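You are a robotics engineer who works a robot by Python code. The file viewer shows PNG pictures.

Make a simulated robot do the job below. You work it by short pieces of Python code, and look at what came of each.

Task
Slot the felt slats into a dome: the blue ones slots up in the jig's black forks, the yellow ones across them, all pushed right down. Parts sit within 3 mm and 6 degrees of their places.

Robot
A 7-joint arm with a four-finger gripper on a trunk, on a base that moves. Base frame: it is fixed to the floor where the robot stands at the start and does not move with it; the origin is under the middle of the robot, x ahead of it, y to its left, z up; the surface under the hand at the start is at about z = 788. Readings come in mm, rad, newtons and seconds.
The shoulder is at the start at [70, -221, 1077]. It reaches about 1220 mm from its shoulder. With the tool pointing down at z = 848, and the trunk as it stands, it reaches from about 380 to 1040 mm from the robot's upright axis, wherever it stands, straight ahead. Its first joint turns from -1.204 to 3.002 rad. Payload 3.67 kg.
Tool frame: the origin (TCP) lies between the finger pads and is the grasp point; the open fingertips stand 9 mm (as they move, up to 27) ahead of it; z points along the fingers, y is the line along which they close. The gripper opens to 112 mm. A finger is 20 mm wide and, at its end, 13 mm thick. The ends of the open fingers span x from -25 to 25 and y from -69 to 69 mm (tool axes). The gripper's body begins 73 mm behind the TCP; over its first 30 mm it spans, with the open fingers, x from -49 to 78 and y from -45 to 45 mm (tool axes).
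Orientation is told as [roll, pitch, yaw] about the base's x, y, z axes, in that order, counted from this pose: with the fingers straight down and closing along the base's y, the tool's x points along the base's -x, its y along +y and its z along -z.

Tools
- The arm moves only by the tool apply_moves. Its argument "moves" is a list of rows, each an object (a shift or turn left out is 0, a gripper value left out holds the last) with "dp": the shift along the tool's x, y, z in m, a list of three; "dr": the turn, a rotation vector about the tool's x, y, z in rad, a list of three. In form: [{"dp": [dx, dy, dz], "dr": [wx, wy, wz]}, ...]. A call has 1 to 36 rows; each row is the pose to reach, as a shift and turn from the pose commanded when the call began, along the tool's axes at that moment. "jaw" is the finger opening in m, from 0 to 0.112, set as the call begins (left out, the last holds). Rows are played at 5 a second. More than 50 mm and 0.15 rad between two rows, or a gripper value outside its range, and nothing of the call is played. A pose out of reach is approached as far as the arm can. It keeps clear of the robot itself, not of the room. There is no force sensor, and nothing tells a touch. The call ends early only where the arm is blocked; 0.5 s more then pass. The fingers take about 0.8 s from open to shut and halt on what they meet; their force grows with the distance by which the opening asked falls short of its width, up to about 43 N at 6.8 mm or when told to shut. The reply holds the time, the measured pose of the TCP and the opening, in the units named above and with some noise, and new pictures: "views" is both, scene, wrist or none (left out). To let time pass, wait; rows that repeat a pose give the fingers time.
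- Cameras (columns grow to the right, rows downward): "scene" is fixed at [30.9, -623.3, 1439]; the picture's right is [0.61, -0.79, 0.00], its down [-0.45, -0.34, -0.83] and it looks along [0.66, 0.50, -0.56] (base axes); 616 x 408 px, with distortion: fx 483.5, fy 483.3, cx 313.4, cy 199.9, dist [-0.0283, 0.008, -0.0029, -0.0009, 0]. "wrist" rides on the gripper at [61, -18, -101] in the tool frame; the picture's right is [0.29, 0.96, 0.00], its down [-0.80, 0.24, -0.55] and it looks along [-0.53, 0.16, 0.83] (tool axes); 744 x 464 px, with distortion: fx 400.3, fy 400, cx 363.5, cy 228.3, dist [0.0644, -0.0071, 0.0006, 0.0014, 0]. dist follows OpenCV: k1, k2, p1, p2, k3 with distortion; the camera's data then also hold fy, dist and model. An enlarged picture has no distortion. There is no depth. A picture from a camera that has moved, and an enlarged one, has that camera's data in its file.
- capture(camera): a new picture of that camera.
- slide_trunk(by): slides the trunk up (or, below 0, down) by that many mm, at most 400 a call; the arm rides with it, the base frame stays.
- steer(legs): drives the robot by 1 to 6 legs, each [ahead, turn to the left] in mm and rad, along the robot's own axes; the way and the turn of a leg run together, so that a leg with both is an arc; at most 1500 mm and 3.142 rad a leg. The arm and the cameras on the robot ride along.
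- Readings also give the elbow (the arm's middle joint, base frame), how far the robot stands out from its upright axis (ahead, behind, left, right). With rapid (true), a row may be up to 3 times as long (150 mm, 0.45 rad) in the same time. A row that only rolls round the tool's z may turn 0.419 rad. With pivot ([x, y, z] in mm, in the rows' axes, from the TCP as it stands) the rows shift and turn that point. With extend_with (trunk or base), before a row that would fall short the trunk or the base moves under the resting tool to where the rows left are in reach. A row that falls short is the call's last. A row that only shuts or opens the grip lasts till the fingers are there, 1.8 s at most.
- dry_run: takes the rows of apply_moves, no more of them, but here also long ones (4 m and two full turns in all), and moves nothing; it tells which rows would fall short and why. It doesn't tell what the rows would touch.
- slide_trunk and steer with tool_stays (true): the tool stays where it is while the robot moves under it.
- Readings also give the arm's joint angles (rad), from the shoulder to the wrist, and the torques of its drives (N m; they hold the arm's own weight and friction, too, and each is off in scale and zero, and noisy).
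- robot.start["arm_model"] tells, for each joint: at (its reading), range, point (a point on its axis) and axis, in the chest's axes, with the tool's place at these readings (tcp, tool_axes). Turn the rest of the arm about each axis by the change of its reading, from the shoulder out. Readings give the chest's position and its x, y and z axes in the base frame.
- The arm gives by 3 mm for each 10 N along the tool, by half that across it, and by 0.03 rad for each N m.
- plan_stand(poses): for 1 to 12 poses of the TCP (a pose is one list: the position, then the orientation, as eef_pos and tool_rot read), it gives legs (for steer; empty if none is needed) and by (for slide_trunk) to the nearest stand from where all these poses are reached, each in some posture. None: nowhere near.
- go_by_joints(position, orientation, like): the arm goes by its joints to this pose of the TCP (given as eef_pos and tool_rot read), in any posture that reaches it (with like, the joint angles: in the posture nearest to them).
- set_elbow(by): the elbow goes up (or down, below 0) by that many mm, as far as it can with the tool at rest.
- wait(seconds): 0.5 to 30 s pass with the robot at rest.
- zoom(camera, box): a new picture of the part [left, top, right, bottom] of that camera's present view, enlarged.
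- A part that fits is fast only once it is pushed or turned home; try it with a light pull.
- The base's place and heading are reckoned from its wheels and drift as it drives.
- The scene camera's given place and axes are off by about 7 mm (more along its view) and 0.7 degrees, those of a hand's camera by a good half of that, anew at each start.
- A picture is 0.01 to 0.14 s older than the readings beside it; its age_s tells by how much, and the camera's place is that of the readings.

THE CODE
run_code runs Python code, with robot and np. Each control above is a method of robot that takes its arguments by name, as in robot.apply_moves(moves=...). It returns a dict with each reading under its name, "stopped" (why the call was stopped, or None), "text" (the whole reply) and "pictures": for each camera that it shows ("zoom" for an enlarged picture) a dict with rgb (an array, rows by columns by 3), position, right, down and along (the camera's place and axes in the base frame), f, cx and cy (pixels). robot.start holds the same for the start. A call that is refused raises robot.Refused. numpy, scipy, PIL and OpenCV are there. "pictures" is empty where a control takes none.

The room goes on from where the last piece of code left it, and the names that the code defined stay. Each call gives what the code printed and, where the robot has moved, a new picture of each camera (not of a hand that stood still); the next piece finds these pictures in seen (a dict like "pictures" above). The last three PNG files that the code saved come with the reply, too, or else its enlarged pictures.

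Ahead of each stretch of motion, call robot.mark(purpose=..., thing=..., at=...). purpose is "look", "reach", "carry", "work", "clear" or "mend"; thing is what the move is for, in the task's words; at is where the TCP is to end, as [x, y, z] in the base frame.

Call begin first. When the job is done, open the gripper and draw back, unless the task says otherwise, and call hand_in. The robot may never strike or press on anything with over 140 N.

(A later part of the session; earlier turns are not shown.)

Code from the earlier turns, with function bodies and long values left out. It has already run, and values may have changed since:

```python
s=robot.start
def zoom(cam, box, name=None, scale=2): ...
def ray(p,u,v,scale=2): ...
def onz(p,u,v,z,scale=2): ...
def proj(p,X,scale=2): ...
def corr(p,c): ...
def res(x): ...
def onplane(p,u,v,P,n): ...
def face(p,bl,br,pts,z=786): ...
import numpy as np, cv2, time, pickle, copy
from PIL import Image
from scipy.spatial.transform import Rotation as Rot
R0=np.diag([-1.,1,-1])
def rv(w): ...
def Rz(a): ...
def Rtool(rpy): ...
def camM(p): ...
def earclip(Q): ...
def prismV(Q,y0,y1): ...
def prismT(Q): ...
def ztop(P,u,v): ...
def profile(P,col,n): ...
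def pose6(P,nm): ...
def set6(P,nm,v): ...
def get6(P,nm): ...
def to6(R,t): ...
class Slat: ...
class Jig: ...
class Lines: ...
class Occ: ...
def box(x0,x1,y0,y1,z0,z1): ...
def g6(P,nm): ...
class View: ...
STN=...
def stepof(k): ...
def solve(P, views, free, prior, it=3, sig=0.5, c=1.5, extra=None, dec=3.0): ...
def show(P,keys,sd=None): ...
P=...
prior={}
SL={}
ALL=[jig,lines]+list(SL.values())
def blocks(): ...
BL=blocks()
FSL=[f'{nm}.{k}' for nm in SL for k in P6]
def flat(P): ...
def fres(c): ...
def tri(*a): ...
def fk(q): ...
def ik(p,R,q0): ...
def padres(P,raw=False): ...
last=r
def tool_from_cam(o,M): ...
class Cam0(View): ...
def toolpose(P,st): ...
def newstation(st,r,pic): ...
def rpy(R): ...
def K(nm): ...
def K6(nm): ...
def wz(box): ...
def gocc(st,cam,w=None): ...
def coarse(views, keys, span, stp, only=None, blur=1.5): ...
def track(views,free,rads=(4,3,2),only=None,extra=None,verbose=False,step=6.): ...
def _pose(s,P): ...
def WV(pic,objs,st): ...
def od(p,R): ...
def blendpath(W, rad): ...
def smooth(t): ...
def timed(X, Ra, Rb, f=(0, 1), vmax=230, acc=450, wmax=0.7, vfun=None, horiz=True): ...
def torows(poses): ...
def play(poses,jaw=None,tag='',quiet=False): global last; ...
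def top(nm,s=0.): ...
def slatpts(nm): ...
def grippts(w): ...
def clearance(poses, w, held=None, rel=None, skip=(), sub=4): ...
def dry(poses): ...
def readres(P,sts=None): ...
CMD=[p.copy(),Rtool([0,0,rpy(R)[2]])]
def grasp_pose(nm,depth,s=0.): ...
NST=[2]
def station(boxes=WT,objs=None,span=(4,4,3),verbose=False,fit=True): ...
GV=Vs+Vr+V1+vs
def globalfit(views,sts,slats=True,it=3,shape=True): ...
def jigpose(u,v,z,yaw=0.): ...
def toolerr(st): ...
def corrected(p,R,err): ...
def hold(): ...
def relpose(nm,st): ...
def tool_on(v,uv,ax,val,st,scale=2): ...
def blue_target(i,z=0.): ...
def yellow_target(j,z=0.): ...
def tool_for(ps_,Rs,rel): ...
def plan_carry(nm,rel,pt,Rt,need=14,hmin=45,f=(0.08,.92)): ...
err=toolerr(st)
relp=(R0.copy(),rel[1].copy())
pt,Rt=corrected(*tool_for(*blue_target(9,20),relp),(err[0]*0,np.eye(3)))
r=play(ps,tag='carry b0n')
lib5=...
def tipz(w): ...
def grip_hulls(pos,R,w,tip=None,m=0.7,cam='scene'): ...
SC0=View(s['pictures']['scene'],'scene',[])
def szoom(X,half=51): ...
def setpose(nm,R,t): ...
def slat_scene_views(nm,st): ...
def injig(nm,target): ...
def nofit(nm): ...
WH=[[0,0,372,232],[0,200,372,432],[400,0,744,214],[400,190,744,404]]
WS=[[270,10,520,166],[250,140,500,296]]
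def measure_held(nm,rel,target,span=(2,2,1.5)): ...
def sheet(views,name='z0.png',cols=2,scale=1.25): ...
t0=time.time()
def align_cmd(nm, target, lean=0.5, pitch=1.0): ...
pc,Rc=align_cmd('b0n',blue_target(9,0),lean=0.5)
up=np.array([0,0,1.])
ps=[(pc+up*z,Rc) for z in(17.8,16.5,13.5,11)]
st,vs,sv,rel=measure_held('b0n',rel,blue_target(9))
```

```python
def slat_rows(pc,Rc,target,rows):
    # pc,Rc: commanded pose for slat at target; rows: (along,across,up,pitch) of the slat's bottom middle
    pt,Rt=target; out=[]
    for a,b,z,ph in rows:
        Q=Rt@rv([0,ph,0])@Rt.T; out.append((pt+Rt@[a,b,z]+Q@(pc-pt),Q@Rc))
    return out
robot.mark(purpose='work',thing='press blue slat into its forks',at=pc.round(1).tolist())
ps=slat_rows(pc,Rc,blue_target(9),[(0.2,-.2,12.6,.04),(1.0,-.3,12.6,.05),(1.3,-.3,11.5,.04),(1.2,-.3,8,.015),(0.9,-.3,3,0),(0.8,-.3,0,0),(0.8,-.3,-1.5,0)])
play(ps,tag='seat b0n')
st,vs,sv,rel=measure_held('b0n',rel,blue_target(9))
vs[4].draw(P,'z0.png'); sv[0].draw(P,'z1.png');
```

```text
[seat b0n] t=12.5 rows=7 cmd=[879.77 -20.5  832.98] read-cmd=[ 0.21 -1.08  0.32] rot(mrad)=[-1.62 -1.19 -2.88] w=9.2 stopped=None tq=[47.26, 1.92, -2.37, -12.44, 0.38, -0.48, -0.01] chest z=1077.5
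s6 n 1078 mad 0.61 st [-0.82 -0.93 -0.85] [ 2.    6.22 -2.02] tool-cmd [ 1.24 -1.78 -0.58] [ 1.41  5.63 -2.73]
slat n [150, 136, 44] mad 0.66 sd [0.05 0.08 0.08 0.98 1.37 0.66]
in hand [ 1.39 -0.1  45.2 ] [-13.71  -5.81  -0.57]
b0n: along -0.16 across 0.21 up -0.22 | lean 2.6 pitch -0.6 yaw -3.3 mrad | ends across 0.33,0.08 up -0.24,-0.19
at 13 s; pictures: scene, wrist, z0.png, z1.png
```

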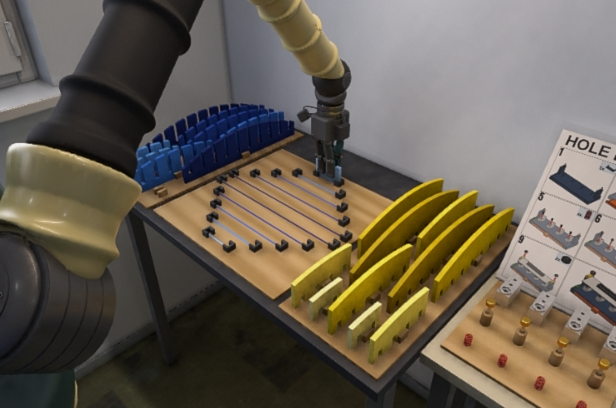

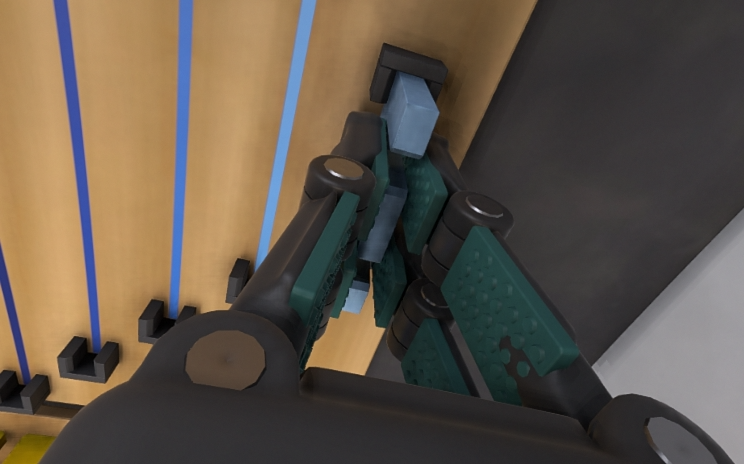

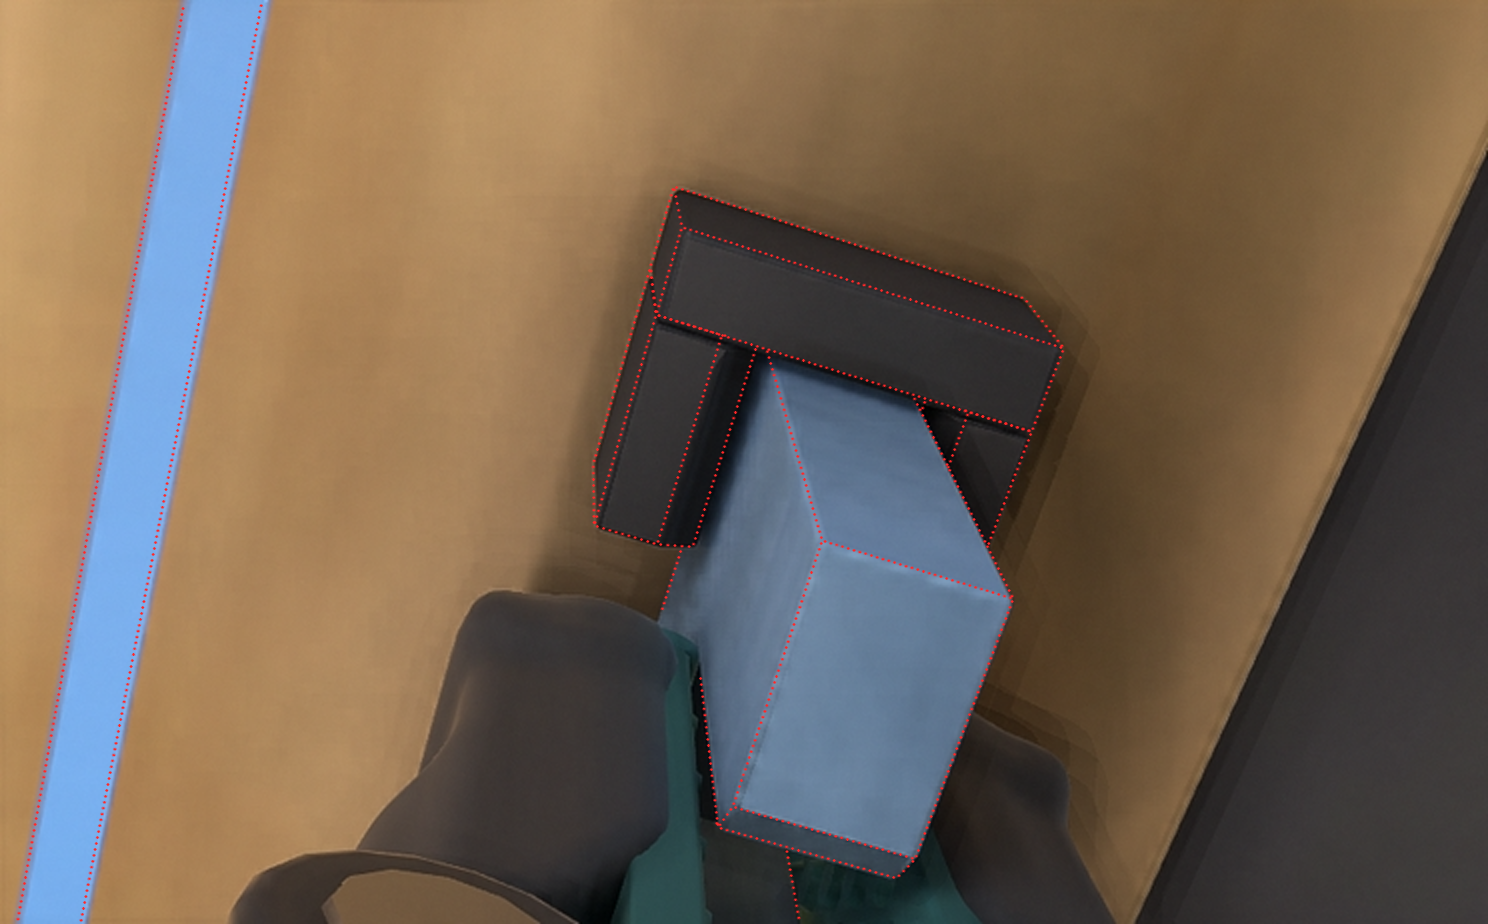

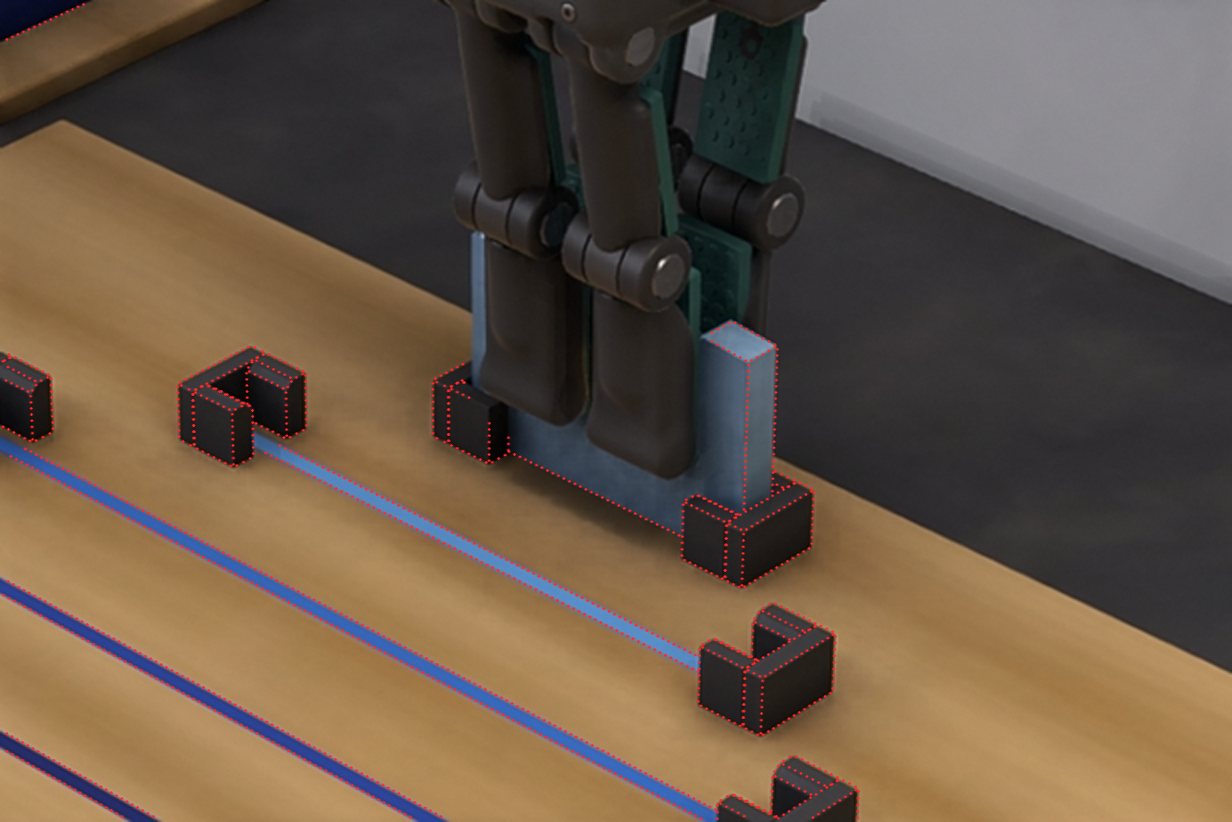

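```python
MOVED=['b0n']; PLACED={'b0n':blue_target(9)}
def drop(views):
    for v in views: v.obs=[o for o in v.obs if o[0].nm not in MOVED]
GS=['s0','s1','s2','s3','s4','s5','s6']
for t in GS[3:]: GV+=STN[t]['views'][:4]
drop(GV)
FSL=[k for k in FSL if k.split('.')[0] not in MOVED]
def flat(P): return np.array([(P[nm+'.z']-P['rz'])/0.05 for nm in SL if nm not in MOVED])
before=[pose6(P,'jig'),pose6(P,'b0n')]
o=globalfit(GV,GS)
def reseat():
    for nm,_ in PLACED.items():
        R,t=pose6(P,'jig'); setpose(nm,R@JREL[nm][0],t+R@JREL[nm][1])
JREL={'b0n':(before[0][0].T@before[1][0],before[0][0].T@(before[1][1]-before[0][1]))}
reseat()
def plan_reach(pt,Rt,w,need=10,hmin=40,f=(0.08,.92),dz_in=45):
    z0=CMD[0][2]
    for h in range(hmin,200,6):
        zc=max(z0+h,pt[2]+dz_in+25)
        X=blendpath([CMD[0],np.r_[CMD[0][:2],zc],np.r_[pt[:2],zc],pt],[(min(35,zc-z0-28),70),(70,min(40,zc-pt[2]-dz_in+5))])
        vf=lambda x:(60+3*(x[2]-pt[2]) if np.linalg.norm(x[:2]-pt[:2])<3 else 999)
        ps=timed(X,CMD[1],Rt,f=f,vfun=vf); c=clearance(ps,w)
        bad=[d for (p,R),(d,_) in zip(ps,c) if np.linalg.norm(p[:2]-CMD[0][:2])>2 and np.linalg.norm(p[:2]-pt[:2])>2]
        if min(bad)>=need: break
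    print('lift',h,'rows',len(ps),'clear',[int(d) for d,_ in c])
    return ps
g,Rg=grasp_pose('b2n',30); e2=toolerr('s2'); gc,Rc=corrected(g,Rg,(e2[0]*np.array([0.5,1,1]),rv(Rot.from_matrix(e2[1]).as_rotvec()*.7)))
ps=plan_reach(gc,Rc,22); print(g,dry(ps))
```

```text
23657 0.23204254895041415
pit=38.10(0.06)  fj=8.10(0.03)  fe=19.92(0.04)  fo=24.48(0.04)  wo=10.94(0.02)  wi=5.00(0.02)  fh=13.89(0.03)  fc=2.20(0.03)  fcz=1.71(0.04)  lw=4.21(0.01)  lz=0.05(0.02)  jig.x=709.65(0.87)  jig.y=-2.90(0.88)  jig.z=787.54(0.58)  jig.yaw=-0.1070(0.0019)  scene.0=0.14(1.53)  scene.1=7.59(0.60)  scene.2=4.68(1.43)  scene.3=0.0040(0.0001)  scene.4=0.0007(0.0016)  scene.5=0.0008(0.0011)  wrist.0=-3.95(0.55)  wrist.1=-1.40(0.55)  wrist.2=-7.35(0.62)  wrist.3=0.0046(0.0010)  wrist.4=-0.0028(0.0013)  wrist.5=0.0037(0.0016)  tl.0=-5.33(0.21)  tl.1=4.97(0.18)  tl.2=5.78(0.27)  tl.3=-0.0019(0.0008)  tl.4=-0.0053(0.0008)  tl.5=-0.0057(0.0016)  od.0=-0.05(0.88)  od.1=0.33(1.10)  od.2=0.00(0.01)  od.3=-0.0000(0.0000)  od.4=0.0000(0.0000)  od.5=0.0071(0.0014)  th=8.76(0.02)  ext=18.99(0.03)  sw=9.99(0.02)  sb=19.90(0.05)  H=84.63(0.14)  R=444.83(0.93)  cb=1.81(0.02)  cbz=1.99(0.03)  yw=10.30(0.06)  yh=20.57(0.07)  yc=1.15(0.07)  ycz=2.63(0.83)  rz=787.47(0.58)
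s0 [-0.43  0.29  0.22] [ 1.02  0.51 -0.55] read res [ 0.66 -0.51 -0.54  1.28 -0.41  0.51] tool-cmd [ 0.66 -0.51 -0.54] [ 1.28 -0.41  0.51]
s1 [0.66 1.28 0.05] [1.41 0.44 1.64] read res [ 0.58 -0.82  1.03  0.87  1.24 -0.71] tool-cmd [0.6  4.01 1.03] [0.87 1.24 6.37]
s2 [-0.41  0.63 -0.03] [0.71 1.1  0.55] read res [-0.82  0.83 -0.25  0.72  0.46  1.28] tool-cmd [-1.03  0.97 -0.01] [-1.27  0.67  2.41]
s3 [-1.15 -0.6  -0.02] [-0.24  0.32  0.69] read res [ 0.95 -0.02  0.3  -0.49  0.92 -0.4 ] tool-cmd [ 0.16 -0.09 -0.19] [-2.17  0.33 -1.69]
s4 [-1.06 -0.06  0.04] [-1.82  1.76 -1.09] read res [ 0.57 -1.    0.3  -1.62 -0.14 -0.74] tool-cmd [ 0.15 -3.1  -1.62] [ 0.37 -0.35  0.35]
s5 [-0.44 -0.05  0.54] [ 0.01  0.2  -0.88] read res [ 1.52  0.19 -0.32 -1.72  0.62 -0.96] tool-cmd [ 0.9  -2.12  1.1 ] [5.83 0.44 1.26]
s6 [-0.11 -0.49 -0.47] [ 0.72  2.42 -0.7 ] read res [ 0.8  -0.04 -0.43  1.82  2.86  1.22] tool-cmd [ 0.76 -2.08 -0.1 ] [ 0.19  1.67 -2.56]
lift 40 rows 19 clear [5, 5, 15, 45, 55, 69, 92, 72, 54, 41, 35, 30, 29, 29, 28, 17, 5, 5, 5]
[626.59 341.49 849.13] every row is in reach
at 13 s; pictures: scene, wrist
```

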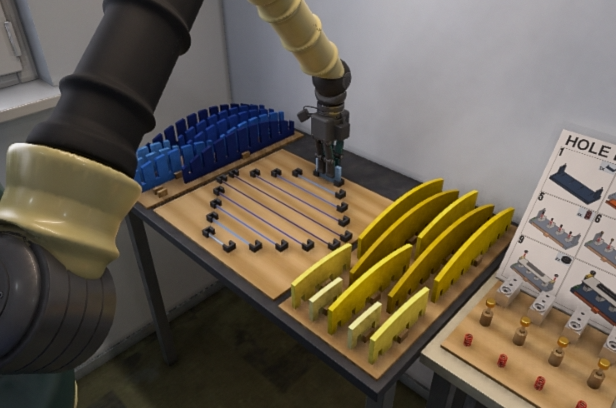

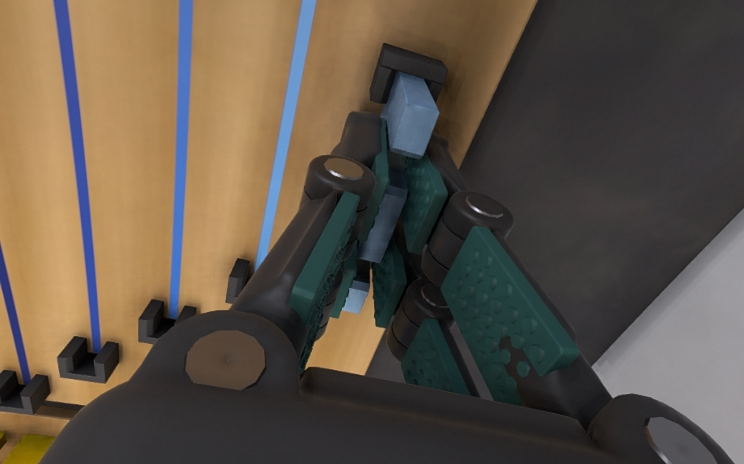

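```python
ps=plan_reach(gc,Rc,24,dz_in=55)
for p,R in ps[-7:]: print(p-gc)
robot.mark(purpose='clear',thing='blue slat (shortest)',at=(CMD[0]+[0,0,45]).round(1).tolist())
play(hold(),jaw=24,tag='open')
robot.mark(purpose='reach',thing='blue slat (4 slots)',at=g.round(1).tolist())
play(ps,tag='reach b2n')
WG=[[0,0,372,232],[372,0,744,232],[400,190,744,404],[0,200,372,432]]
def check_grasp(nm,depth):
    st,vs=station(WG); p,R=toolpose(P,st); g,Rg=grasp_pose(nm,depth)
    print('tool - grasp',(Rg@R0).T@(p-g),1000*Rot.from_matrix((Rg@R0).T@R@R0).as_rotvec())
    return st,vs
st,vs=check_grasp('b2n',30)
```

```text
lift 40 rows 19 clear [6, 6, 19, 52, 64, 75, 95, 76, 59, 47, 43, 39, 39, 39, 37, 22, 6, 6, 6]
[ 68.65 -98.09  80.  ]
[ 48.82 -69.75  80.  ]
[ 23.9  -34.15  78.44]
[ 1.68 -2.4  61.01]
[ 0.    0.   28.67]
[0.   0.   8.16]
[0. 0. 0.]
[open] t=13.3 rows=1 cmd=[879.77 -20.5  832.98] read-cmd=[-0.44 -1.65 -1.28] rot(mrad)=[-1.62 -1.19 -3.79] w=24.3 stopped=None tq=[51.33, 3.46, -3.32, -11.83, 0.21, -0.26, -0.02] chest z=1077.4
[reach b2n] t=17.5 rows=19 cmd=[627.1  340.52 849.14] read-cmd=[ 0.15 -0.23  0.16] rot(mrad)=[-2.98 -0.31  2.26] w=24.3 stopped=None tq=[41.53, 18.37, 3.22, -11.42, 0.21, -0.09, 0.06] chest z=1077.4
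s7 n 2057 mad 0.61 st [-0.84  0.76  0.03] [ 1.24 -0.54  0.13] tool-cmd [-0.47  0.5   0.26] [-2.7  -2.07  2.14]
tool - grasp [ 0.09 -0.46  0.27] [-1.53 -2.72  0.45]
at 17 s; pictures: scene, wrist, 100_zoom.png, 101_zoom.png, 102_zoom.png
```

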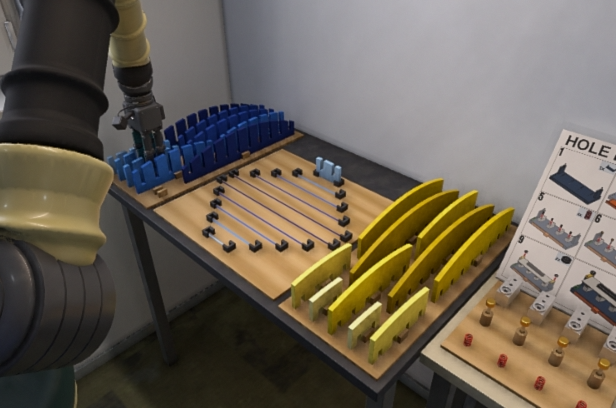

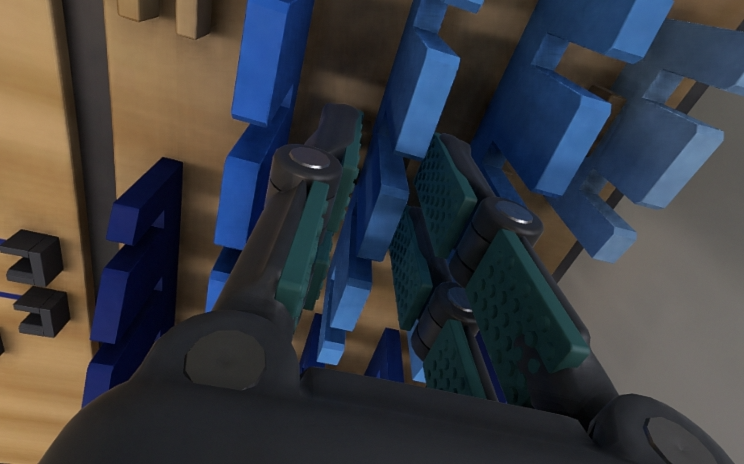

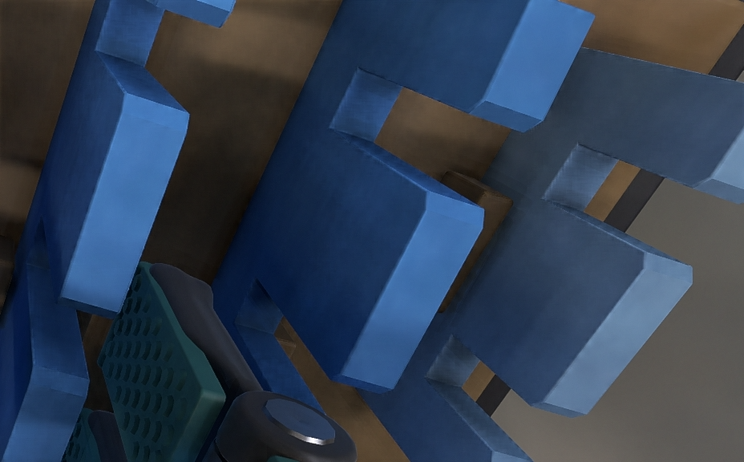

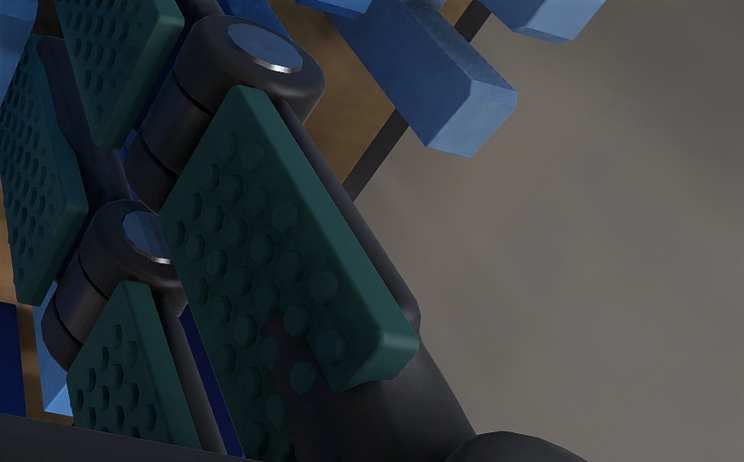

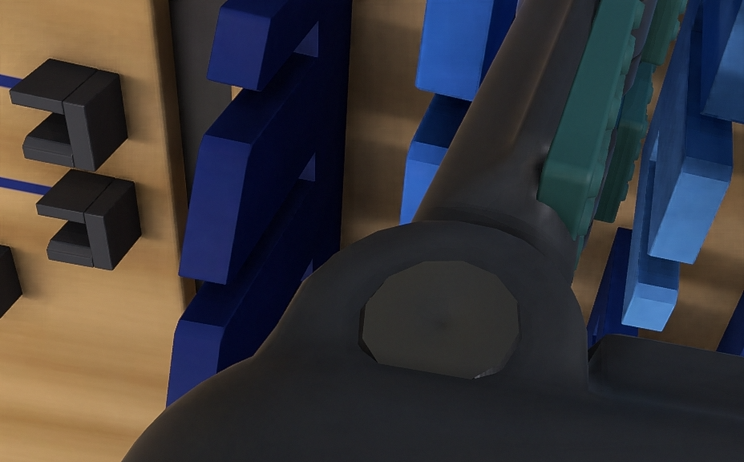

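```python
ERR=[(STN[t]['cmd'][0].copy(),rpy(STN[t]['cmd'][1])[2],toolerr(t)[0],Rot.from_matrix(toolerr(t)[1]).as_rotvec()) for t in('s2','s4','s7')]
def adderr(t): ERR.append((STN[t]['cmd'][0].copy(),rpy(STN[t]['cmd'][1])[2],toolerr(t)[0],Rot.from_matrix(toolerr(t)[1]).as_rotvec()))
def experr(p,R):
    y=rpy(R)[2]; d=np.array([np.sqrt(np.sum((e[0]-p)[:2]**2)+(300*(e[1]-y))**2) for e in ERR]); w=1/(d+40)**4; w/=w.sum()
    return sum(a*e[2] for a,e in zip(w,ERR)), rv(sum(a*e[3] for a,e in zip(w,ERR)))
def half(nm): return SL[nm].n/2*P['pit']
def hover_blue(nm,i):
    pt,Rt=blue_target(i); ph=7/(2*half(nm)); return pt+Rt@[-1.5,0,21.5],Rt@rv([0,ph,0])
def grip_and_carry(nm,st,hover,thing,**kw):
    rel=relpose(nm,st); w=Rot.from_matrix(rel[0]@R0).as_rotvec()
    rel=(rv([0,w[1],0])@R0,np.array([rel[1][0],0,rel[1][2]-1.0]))
    play(hold(),jaw=0,tag='close')
    assert 7<last['grip_width']<11
    MOVED.append(nm)
    pt,Rt=tool_for(*hover,rel); pc,Rc=corrected(pt,Rt,experr(pt,Rt))
    ps=plan_carry(nm,rel,pc,Rc,**kw); d=dry(ps); assert d.startswith('every'),d
    robot.mark(purpose='carry',thing=thing,at=pt.round(1).tolist())
    play(ps,tag='carry '+nm)
    return rel
rel=grip_and_carry('b2n',st,hover_blue('b2n',8),'blue slat (4 slots) to its forks')
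st,vs,sv,rel=measure_held('b2n',rel,blue_target(8)); adderr(st)
sheet([vs[4],vs[5],sv[0],vs[0]],scale=1)
```

```text
[close] t=18.0 rows=1 cmd=[627.1  340.52 849.14] read-cmd=[ 0.56 -0.33 -0.14] rot(mrad)=[-1.   -0.53  2.26] w=9.0 stopped=None tq=[42.23, 17.45, 3.46, -13.27, 0.02, -0.3, 0.13] chest z=1077.4
lift 93 rows 19 clear [14, 19, 20, 15, 18, 17, 29, 38, 40, 39, 40, 47, 60, 77, 69, 45, 29, 21, 17]
[carry b2n] t=22.3 rows=19 cmd=[841.93 -15.42 871.52] read-cmd=[-0.74 -1.99 -0.02] rot(mrad)=[-1.   -2.21  0.11] w=9.0 stopped=None tq=[47.06, 1.31, -1.79, -14.76, 0.12, -0.49, 0.19] chest z=1077.0
s8 n 1576 mad 0.45 st [-0.81  0.49  0.07] [ 0.55  0.29 -2.6 ] tool-cmd [-0.11 -2.72 -0.04] [-0.01 -1.65  1.88]
slat n [233, 107, 243] mad 0.59 sd [0.03 0.04 0.04 0.35 0.66 0.42]
in hand [ 0.53 -0.3  60.86] [-7.29  1.71 -1.94]
b2n: along -2.10 across -0.52 up 23.16 | lean 8.6 pitch 44.6 yaw 3.3 mrad | ends across -0.79,-0.25 up 26.55,19.76
at 22 s; pictures: scene, wrist, z0.png
```

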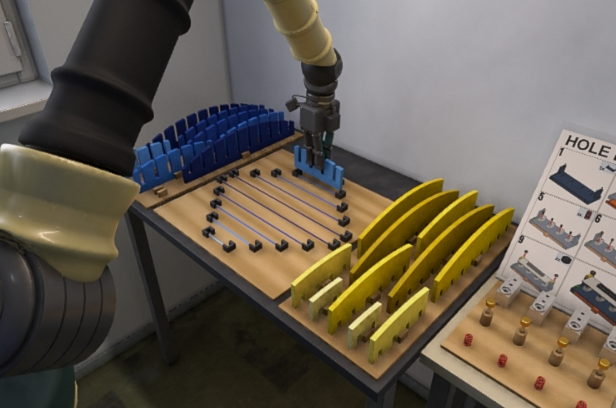

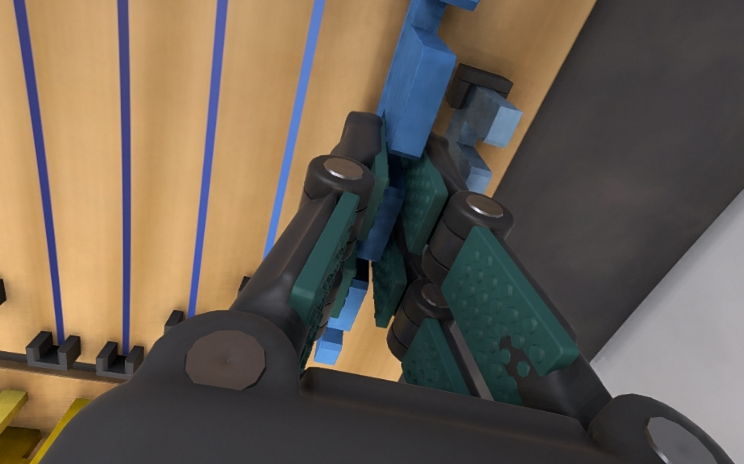

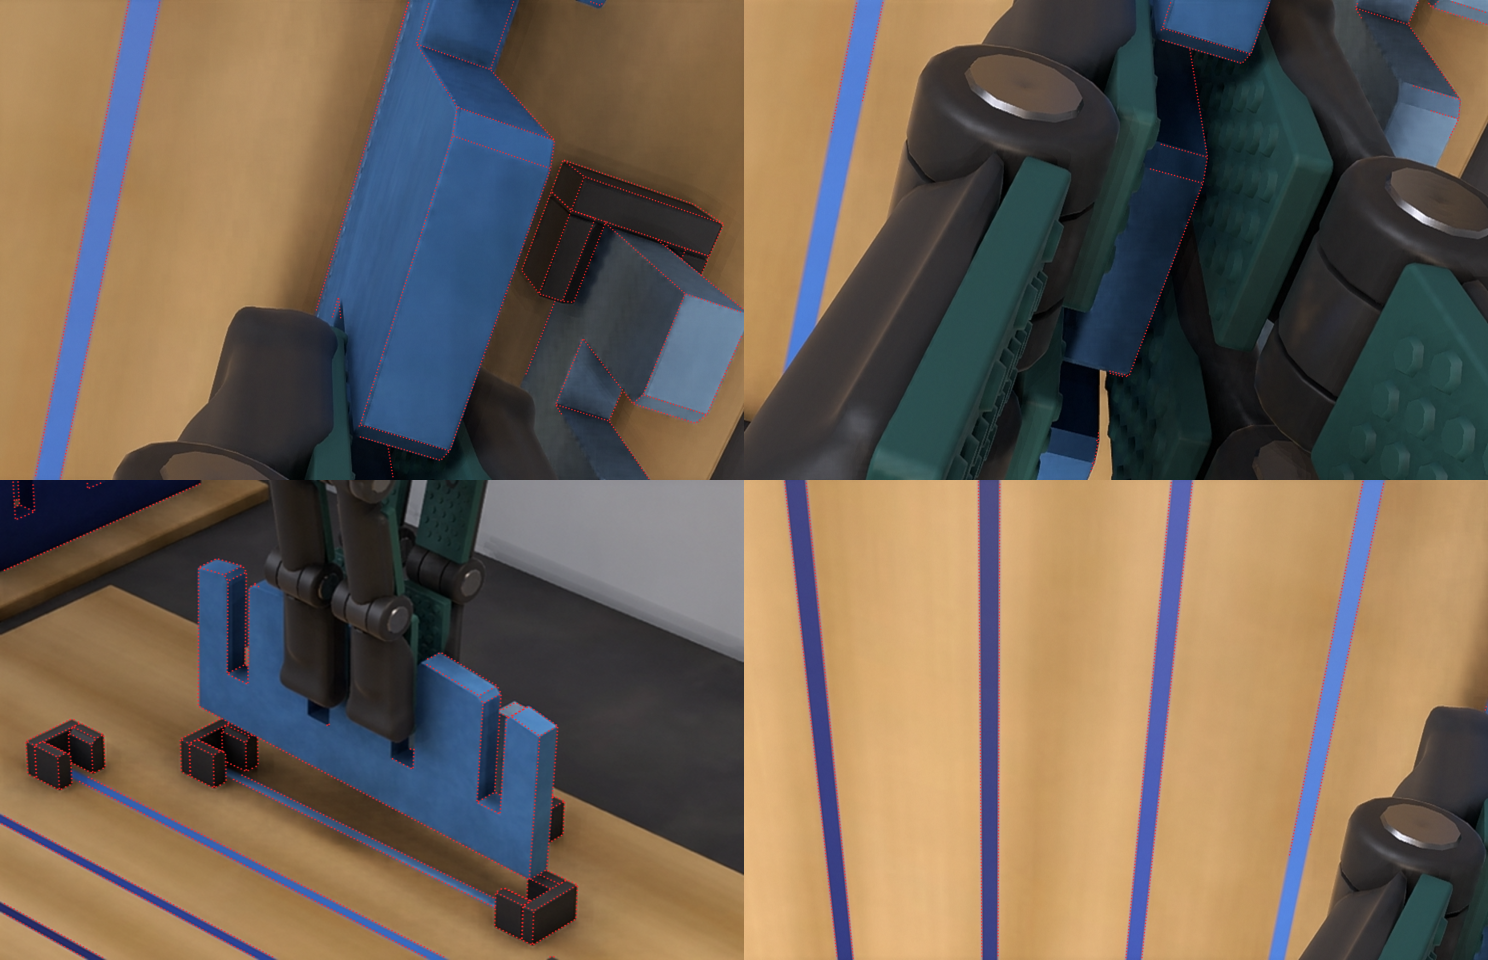

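```python
def seat_blue(nm,i,a1=0.3,a2=0.0,press=-2.0):
    tg=blue_target(i); pc,Rc=align_cmd(nm,tg,lean=0.6); ph=7/(2*half(nm))
    ps=slat_rows(pc,Rc,tg,[(-1.6,0,19,ph),(-1.4,0,14.2,ph),(a1,0,13.3,ph),(a1,0,9.5,ph*.65),(a2+.1,0,4,ph*.1),(a2,0,0,0),(a2,0,press,0)])
    robot.mark(purpose='work',thing='press blue slat into its forks',at=pc.round(1).tolist())
    play(ps,tag='seat '+nm); return pc,Rc
pc,Rc=seat_blue('b2n',8)
st,vs,sv,rel=measure_held('b2n',rel,blue_target(8))
sheet([vs[4],sv[0]],scale=1)
```

```text
[seat b2n] t=23.9 rows=7 cmd=[842.83 -14.9  846.32] read-cmd=[-0.34 -2.6   2.18] rot(mrad)=[ 1.61  6.46 -0.36] w=9.0 stopped=None tq=[44.2, 2.37, -0.11, -13.42, 0.34, 0.51, 0.06] chest z=1077.1
s9 n 1523 mad 0.5 st [-1.    0.87  0.13] [ 3.06  0.43 -2.52] tool-cmd [ 0.46 -2.66  2.13] [2.95 7.23 0.12]
slat n [262, 116, 218] mad 0.68 sd [0.02 0.04 0.05 0.33 0.7  0.41]
in hand [ 0.54  0.14 61.06] [-12.85   2.42  -2.02]
b2n: along -0.25 across 0.45 up -0.15 | lean -0.1 pitch 2.7 yaw -1.7 mrad | ends across 0.58,0.32 up 0.06,-0.35
at 24 s; pictures: scene, wrist, z0.png
```

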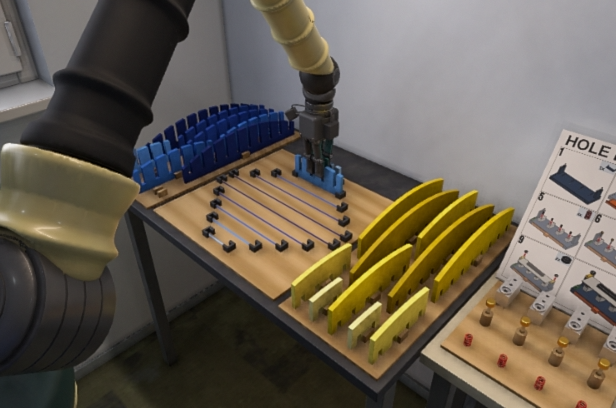

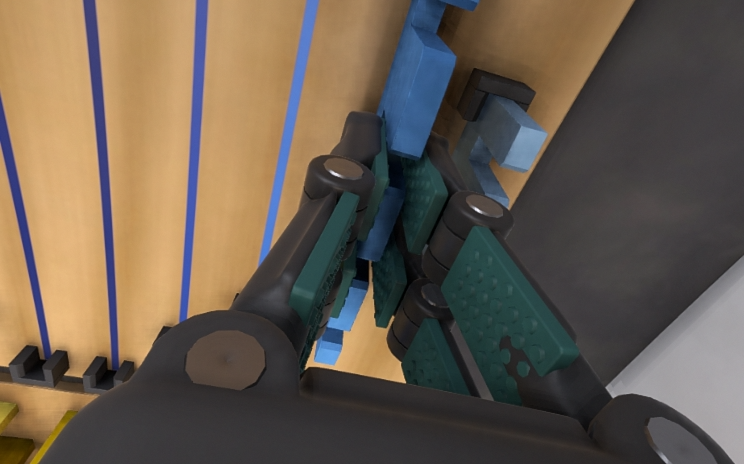

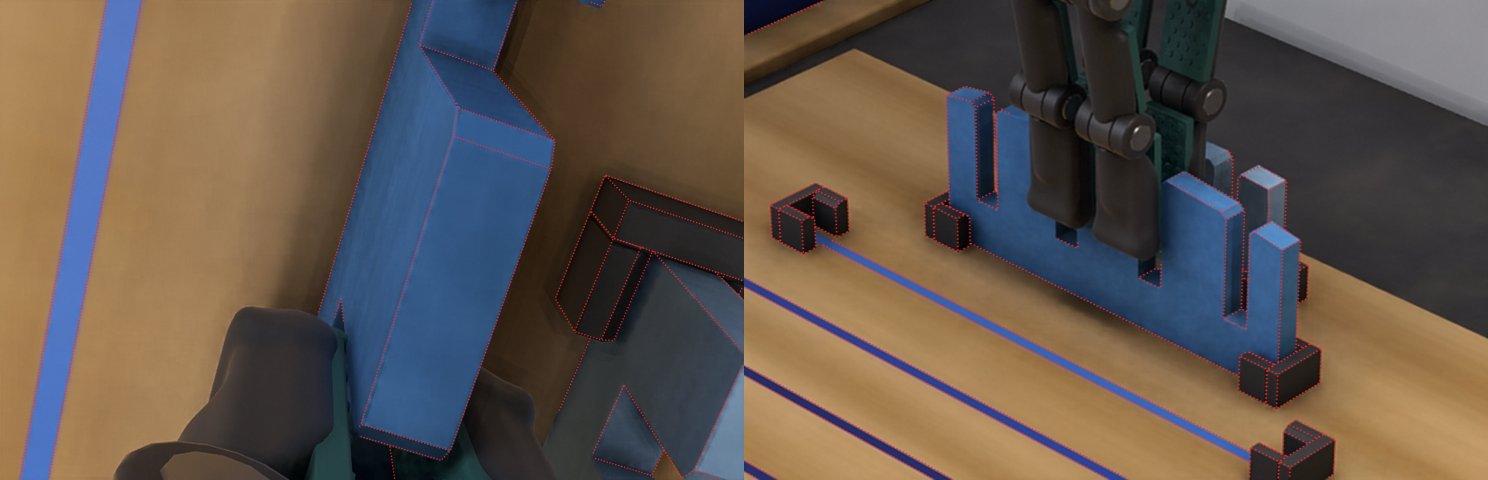

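```python
def settle(nm,target):
    PLACED[nm]=target; P[nm+'.z']=target[0][2]; P[nm+'.rx']=0.; P[nm+'.ry']=0.
def reach(nm,depth,thing,w=24,**kw):
    g,Rg=grasp_pose(nm,depth); gc,Rc=corrected(g,Rg,experr(g,Rg))
    ps=plan_reach(gc,Rc,w,dz_in=depth+25,**kw); d=dry(ps); assert d.startswith('every'),d
    robot.mark(purpose='reach',thing=thing,at=g.round(1).tolist())
    play(ps,jaw=(None if abs(last['grip_width']-w)<2 else w),tag='reach '+nm)
    st,vs=check_grasp(nm,depth); adderr(st); return st,vs
def release(thing,w=24):
    robot.mark(purpose='clear',thing=thing,at=(CMD[0]+[0,0,45]).round(1).tolist())
    play(hold(),jaw=w,tag='open',quiet=True)
def tiny(): Image.fromarray(np.zeros((8,8,3),np.uint8)).save('z0.png')
settle('b2n',blue_target(8)); release('blue slat (4 slots)')
st,vs=reach('b1f',30,'blue slat (6 slots)')
sheet(vs[:2],scale=.8)
```

```text
lift 40 rows 19 clear [7, 7, 16, 47, 58, 61, 63, 66, 68, 66, 54, 46, 41, 41, 38, 23, 7, 7, 7]
[reach b1f] t=29.2 rows=19 cmd=[917.64 266.78 859.23] read-cmd=[ 0.15 -1.44  0.27] rot(mrad)=[-2.76  0.12 -4.31] w=23.7 stopped=None tq=[58.5, 8.42, 4.53, -15.71, 0.1, -0.15, 0.06] chest z=1077.2
s10 n 1717 mad 0.86 st [0.42 1.18 0.14] [ 4.05  1.65 -0.11] tool-cmd [ 1.44 -0.27  0.23] [-1.24 -0.51 -4.88]
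tool - grasp [ 2.1  -0.33  0.18] [ 0.58  0.54 -6.99]
at 29 s; pictures: scene, wrist, z0.png
```

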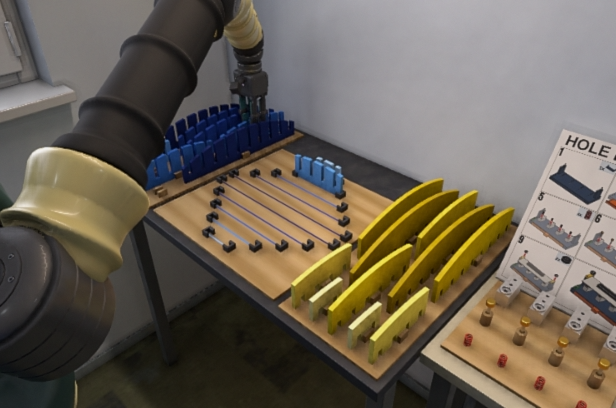

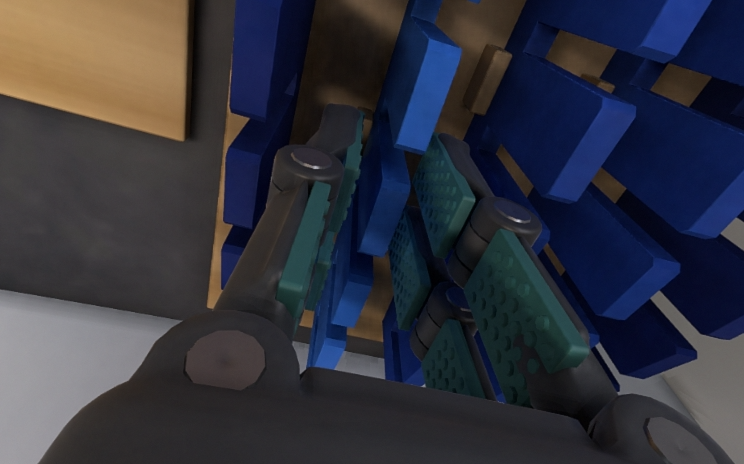

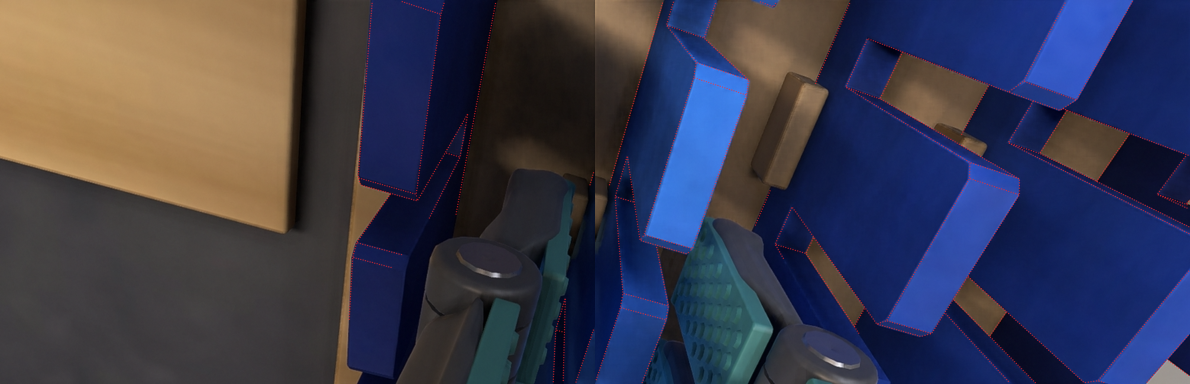

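```python
def do_blue(nm,i,thing,**kw):
    global st,vs,sv,rel,pc,Rc
    rel=grip_and_carry(nm,st,hover_blue(nm,i),thing+' to its forks',**kw)
    st,vs,sv,rel=measure_held(nm,rel,blue_target(i)); adderr(st); hv=[vs[4]]+sv
    ims=[v.draw(P,scale=1) for v in hv]
    pt,Rt=blue_target(i); R,t=pose6(P,nm); d=Rt.T@(t-pt); r=np.concatenate([v.resid(P,o) for v in vs[4:]+sv for o in v.obs])
    ok=abs(d[0]+1.5)<3 and abs(d[1])<3 and 18<d[2]<26 and np.median(np.abs(r))*1.48<0.9 and all(sum(len(o[1]) for o in v.obs)>100 for v in sv if SL[nm].n>2)
    if not ok: sheet(hv,scale=1); print('CHECK'); return
    pc,Rc=seat_blue(nm,i)
    st,vs,sv,rel=measure_held(nm,rel,blue_target(i))
    sheet([vs[4]]+sv,scale=.9)
do_blue('b1f',7,'blue slat (6 slots)')
```

```text
[close] t=29.7 rows=1 cmd=[917.64 266.78 859.23] read-cmd=[ 0.45 -1.64  0.07] rot(mrad)=[-2.76  0.12 -4.31] w=9.4 stopped=None tq=[58.79, 8.0, 3.71, -15.21, 0.01, -0.2, -0.04] chest z=1077.2
lift 105 rows 19 clear [16, 20, 24, 17, 19, 21, 23, 25, 26, 27, 30, 35, 39, 39, 39, 33, 29, 18, 16]
[carry b1f] t=34.1 rows=19 cmd=[804.12 -13.04 880.23] read-cmd=[-0.05 -1.23 -0.33] rot(mrad)=[-2.08 -1.2   1.46] w=9.4 stopped=None tq=[45.36, 3.45, -2.05, -12.12, 0.06, -0.25, 0.09] chest z=1077.0
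s11 n 1972 mad 0.42 st [-1.52 -1.05  0.58] [ 0.82  0.18 -1.03] tool-cmd [ 0.35 -1.31 -1.07] [-0.3   0.01  1.57]
slat n [240, 110, 343, 359] mad 0.49 sd [0.03 0.03 0.03 0.39 0.39 0.29]
in hand [ 2.49  0.04 71.84] [-7.8   1.15 -2.79]
b1f: along -3.43 across 0.20 up 19.89 | lean 6.4 pitch 31.8 yaw 2.6 mrad | ends across -0.11,0.51 up 23.52,16.25
[seat b1f] t=35.6 rows=7 cmd=[804.07 -14.16 858.42] read-cmd=[ 1.21 -2.01  1.98] rot(mrad)=[0.95 0.71 2.16] w=9.4 stopped=None tq=[42.6, 2.69, -2.05, -11.8, 0.42, -0.12, 0.27] chest z=1077.1
s12 n 1946 mad 0.5 st [-0.08 -0.11  0.02] [ 0.94  0.05 -2.45] tool-cmd [ 0.49 -1.99  0.99] [1.62 0.36 0.1 ]
slat n [267, 114, 378, 384] mad 0.47 sd [0.02 0.03 0.03 0.27 0.4  0.27]
in hand [ 2.52  0.13 71.92] [-8.73  1.78 -2.55]
b1f: along 0.47 across 0.27 up -0.05 | lean 3.0 pitch 2.5 yaw -1.7 mrad | ends across 0.46,0.08 up 0.24,-0.33
at 36 s; pictures: scene, wrist, z0.png
```

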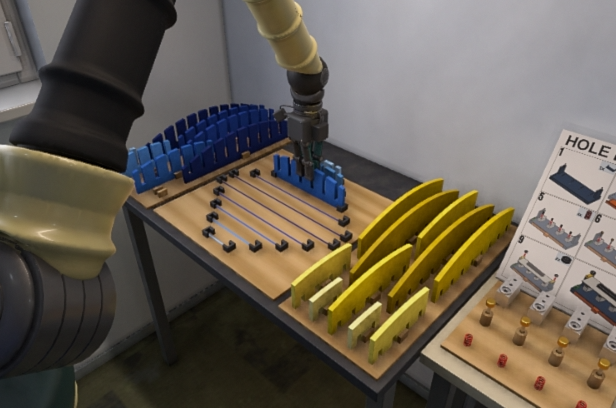

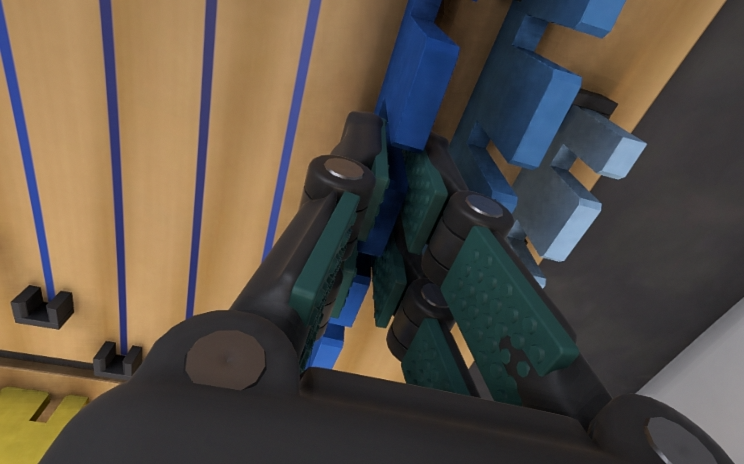

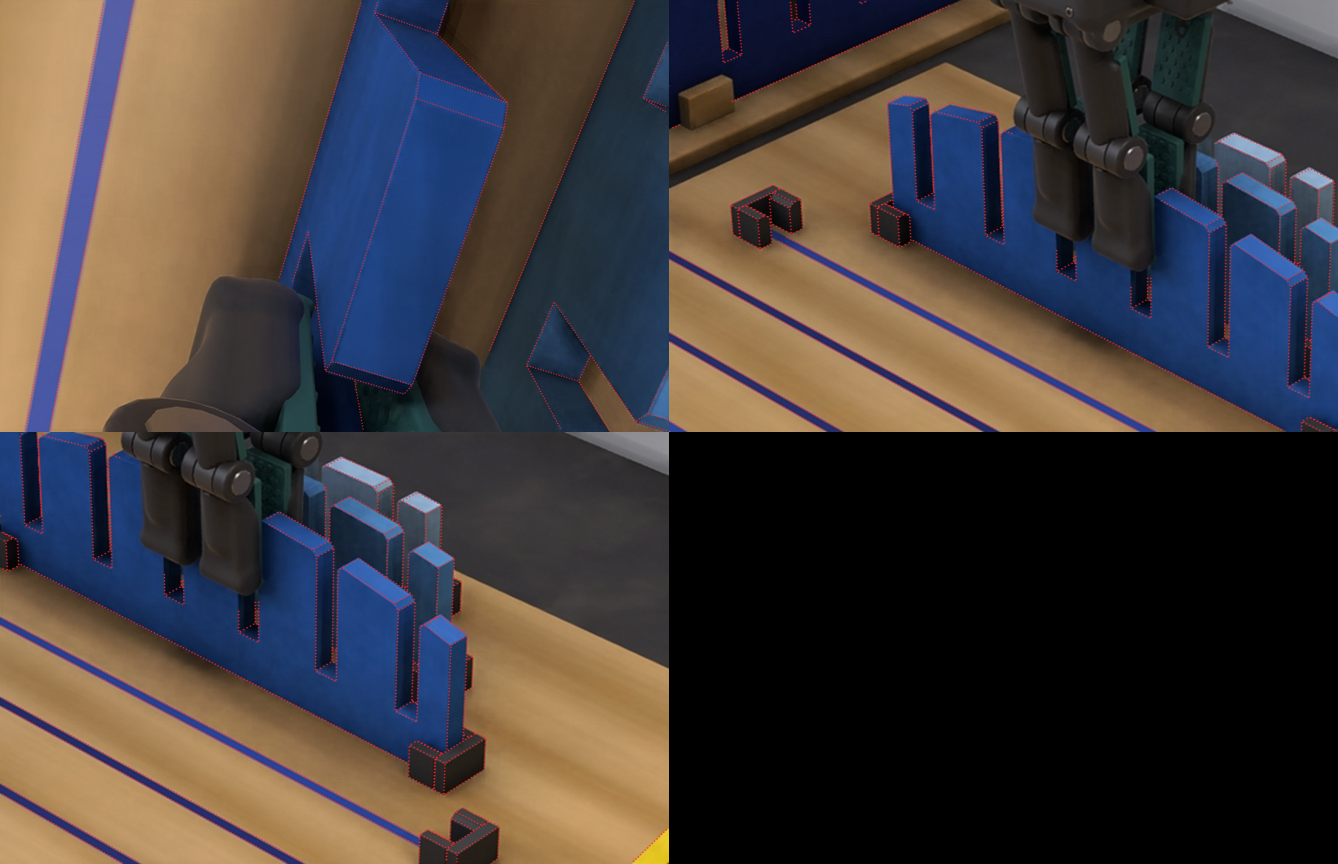

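```python
def sheet(views,name='z0.png',cols=2,scale=.9):
    if len(views)==3: cols=3; scale*=.75
    ims=[cv2.resize(v.draw(P,scale=2),(int(744*scale),int(480*scale)),interpolation=cv2.INTER_AREA) for v in views]
    while len(ims)%cols: ims.append(np.zeros_like(ims[0]))
    Image.fromarray(np.vstack([np.hstack(ims[i:i+cols]) for i in range(0,len(ims),cols)])).save(name)
def grasp_ok(nm,st,depth):
    p,R=toolpose(P,st); g,Rg=grasp_pose(nm,depth); d=(Rg@R0).T@(p-g)
    return abs(d[1])<1.5 and abs(d[0])<3.5 and abs(d[2])<2.5
def cycle_blue(prev,ip,nm,i,depth=30,wrel=24,**kw):
    global st,vs
    thing=f'blue slat ({SL[nm].n} slots)'
    settle(prev,blue_target(ip)); release(f'blue slat ({SL[prev].n} slots)',w=wrel)
    st,vs=reach(nm,depth,thing,w=wrel)
    if not grasp_ok(nm,st,depth): sheet(vs[:2]); print('CHECK GRASP'); return
    do_blue(nm,i,thing,**kw)
cycle_blue('b1f',7,'b2f',6)
```

```text
lift 40 rows 19 clear [6, 6, 17, 47, 55, 58, 61, 65, 65, 53, 46, 45, 45, 45, 44, 27, 7, 7, 7]
[reach b2f] t=40.5 rows=19 cmd=[882.49 314.54 865.68] read-cmd=[-0.14 -1.55 -0.58] rot(mrad)=[ 0.63 -1.72 -5.01] w=24.3 stopped=None tq=[58.5, 9.78, 3.74, -14.35, 0.14, -0.33, 0.14] chest z=1077.2
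s13 n 1878 mad 0.73 st [0.38 0.67 0.98] [ 1.99 -1.82 -1.27] tool-cmd [ 0.21 -0.7  -1.3 ] [ 1.75 -2.44 -4.93]
tool - grasp [-1.14 -0.56 -1.52] [ 3.19 -1.6  -0.19]
[close] t=41.0 rows=1 cmd=[882.49 314.54 865.68] read-cmd=[ 0.57 -2.55 -0.88] rot(mrad)=[ 0.63 -1.72 -5.01] w=9.6 stopped=None tq=[56.55, 9.45, 3.0, -14.9, 0.1, -0.32, 0.16] chest z=1077.2
lift 99 rows 19 clear [20, 20, 29, 26, 18, 17, 17, 19, 21, 23, 24, 25, 24, 24, 24, 27, 28, 17, 16]
[carry b2f] t=45.3 rows=19 cmd=[766.3   -6.49 885.89] read-cmd=[-2.27 -1.57 -0.09] rot(mrad)=[-3.42  1.08 -3.58] w=9.6 stopped=None tq=[42.64, 2.82, -2.6, -11.77, 0.07, -0.24, 0.16] chest z=1077.0
s14 n 2453 mad 0.5 st [-0.24 -0.79  0.46] [-0.71  0.28 -0.49] tool-cmd [-1.64 -1.5  -0.48] [-3.6   1.2  -3.45]
slat n [246, 83, 410, 424] mad 0.65 sd [0.02 0.03 0.03 0.26 0.35 0.26]
in hand [-0.82 -0.18 77.8 ] [-1.81  1.85 -0.4 ]
b2f: along -1.38 across -2.17 up 20.06 | lean 0.8 pitch 19.7 yaw -4.6 mrad | ends across -1.47,-2.88 up 23.06,17.07
[seat b2f] t=46.8 rows=7 cmd=[768.5   -6.56 863.79] read-cmd=[-1.98 -1.28  2.41] rot(mrad)=[ 0.79  6.17 -3.21] w=9.6 stopped=None tq=[40.58, 2.96, -1.61, -12.64, 0.05, 0.7, -0.03] chest z=1077.0
s15 n 2497 mad 0.6 st [-0.49 -0.23 -1.11] [ 1.49  0.73 -1.  ] tool-cmd [-0.39 -2.    1.51] [ 1.22  5.24 -3.17]
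slat n [250, 85, 363, 399] mad 0.67 sd [0.02 0.03 0.03 0.26 0.37 0.27]
in hand [-0.94 -0.82 77.76] [ 9.53 -0.6   1.32]
b2f: along 0.14 across 0.29 up 0.01 | lean -15.6 pitch 1.9 yaw -1.4 mrad | ends across 0.51,0.07 up 0.30,-0.28
at 47 s; pictures: scene, wrist, z0.png
```

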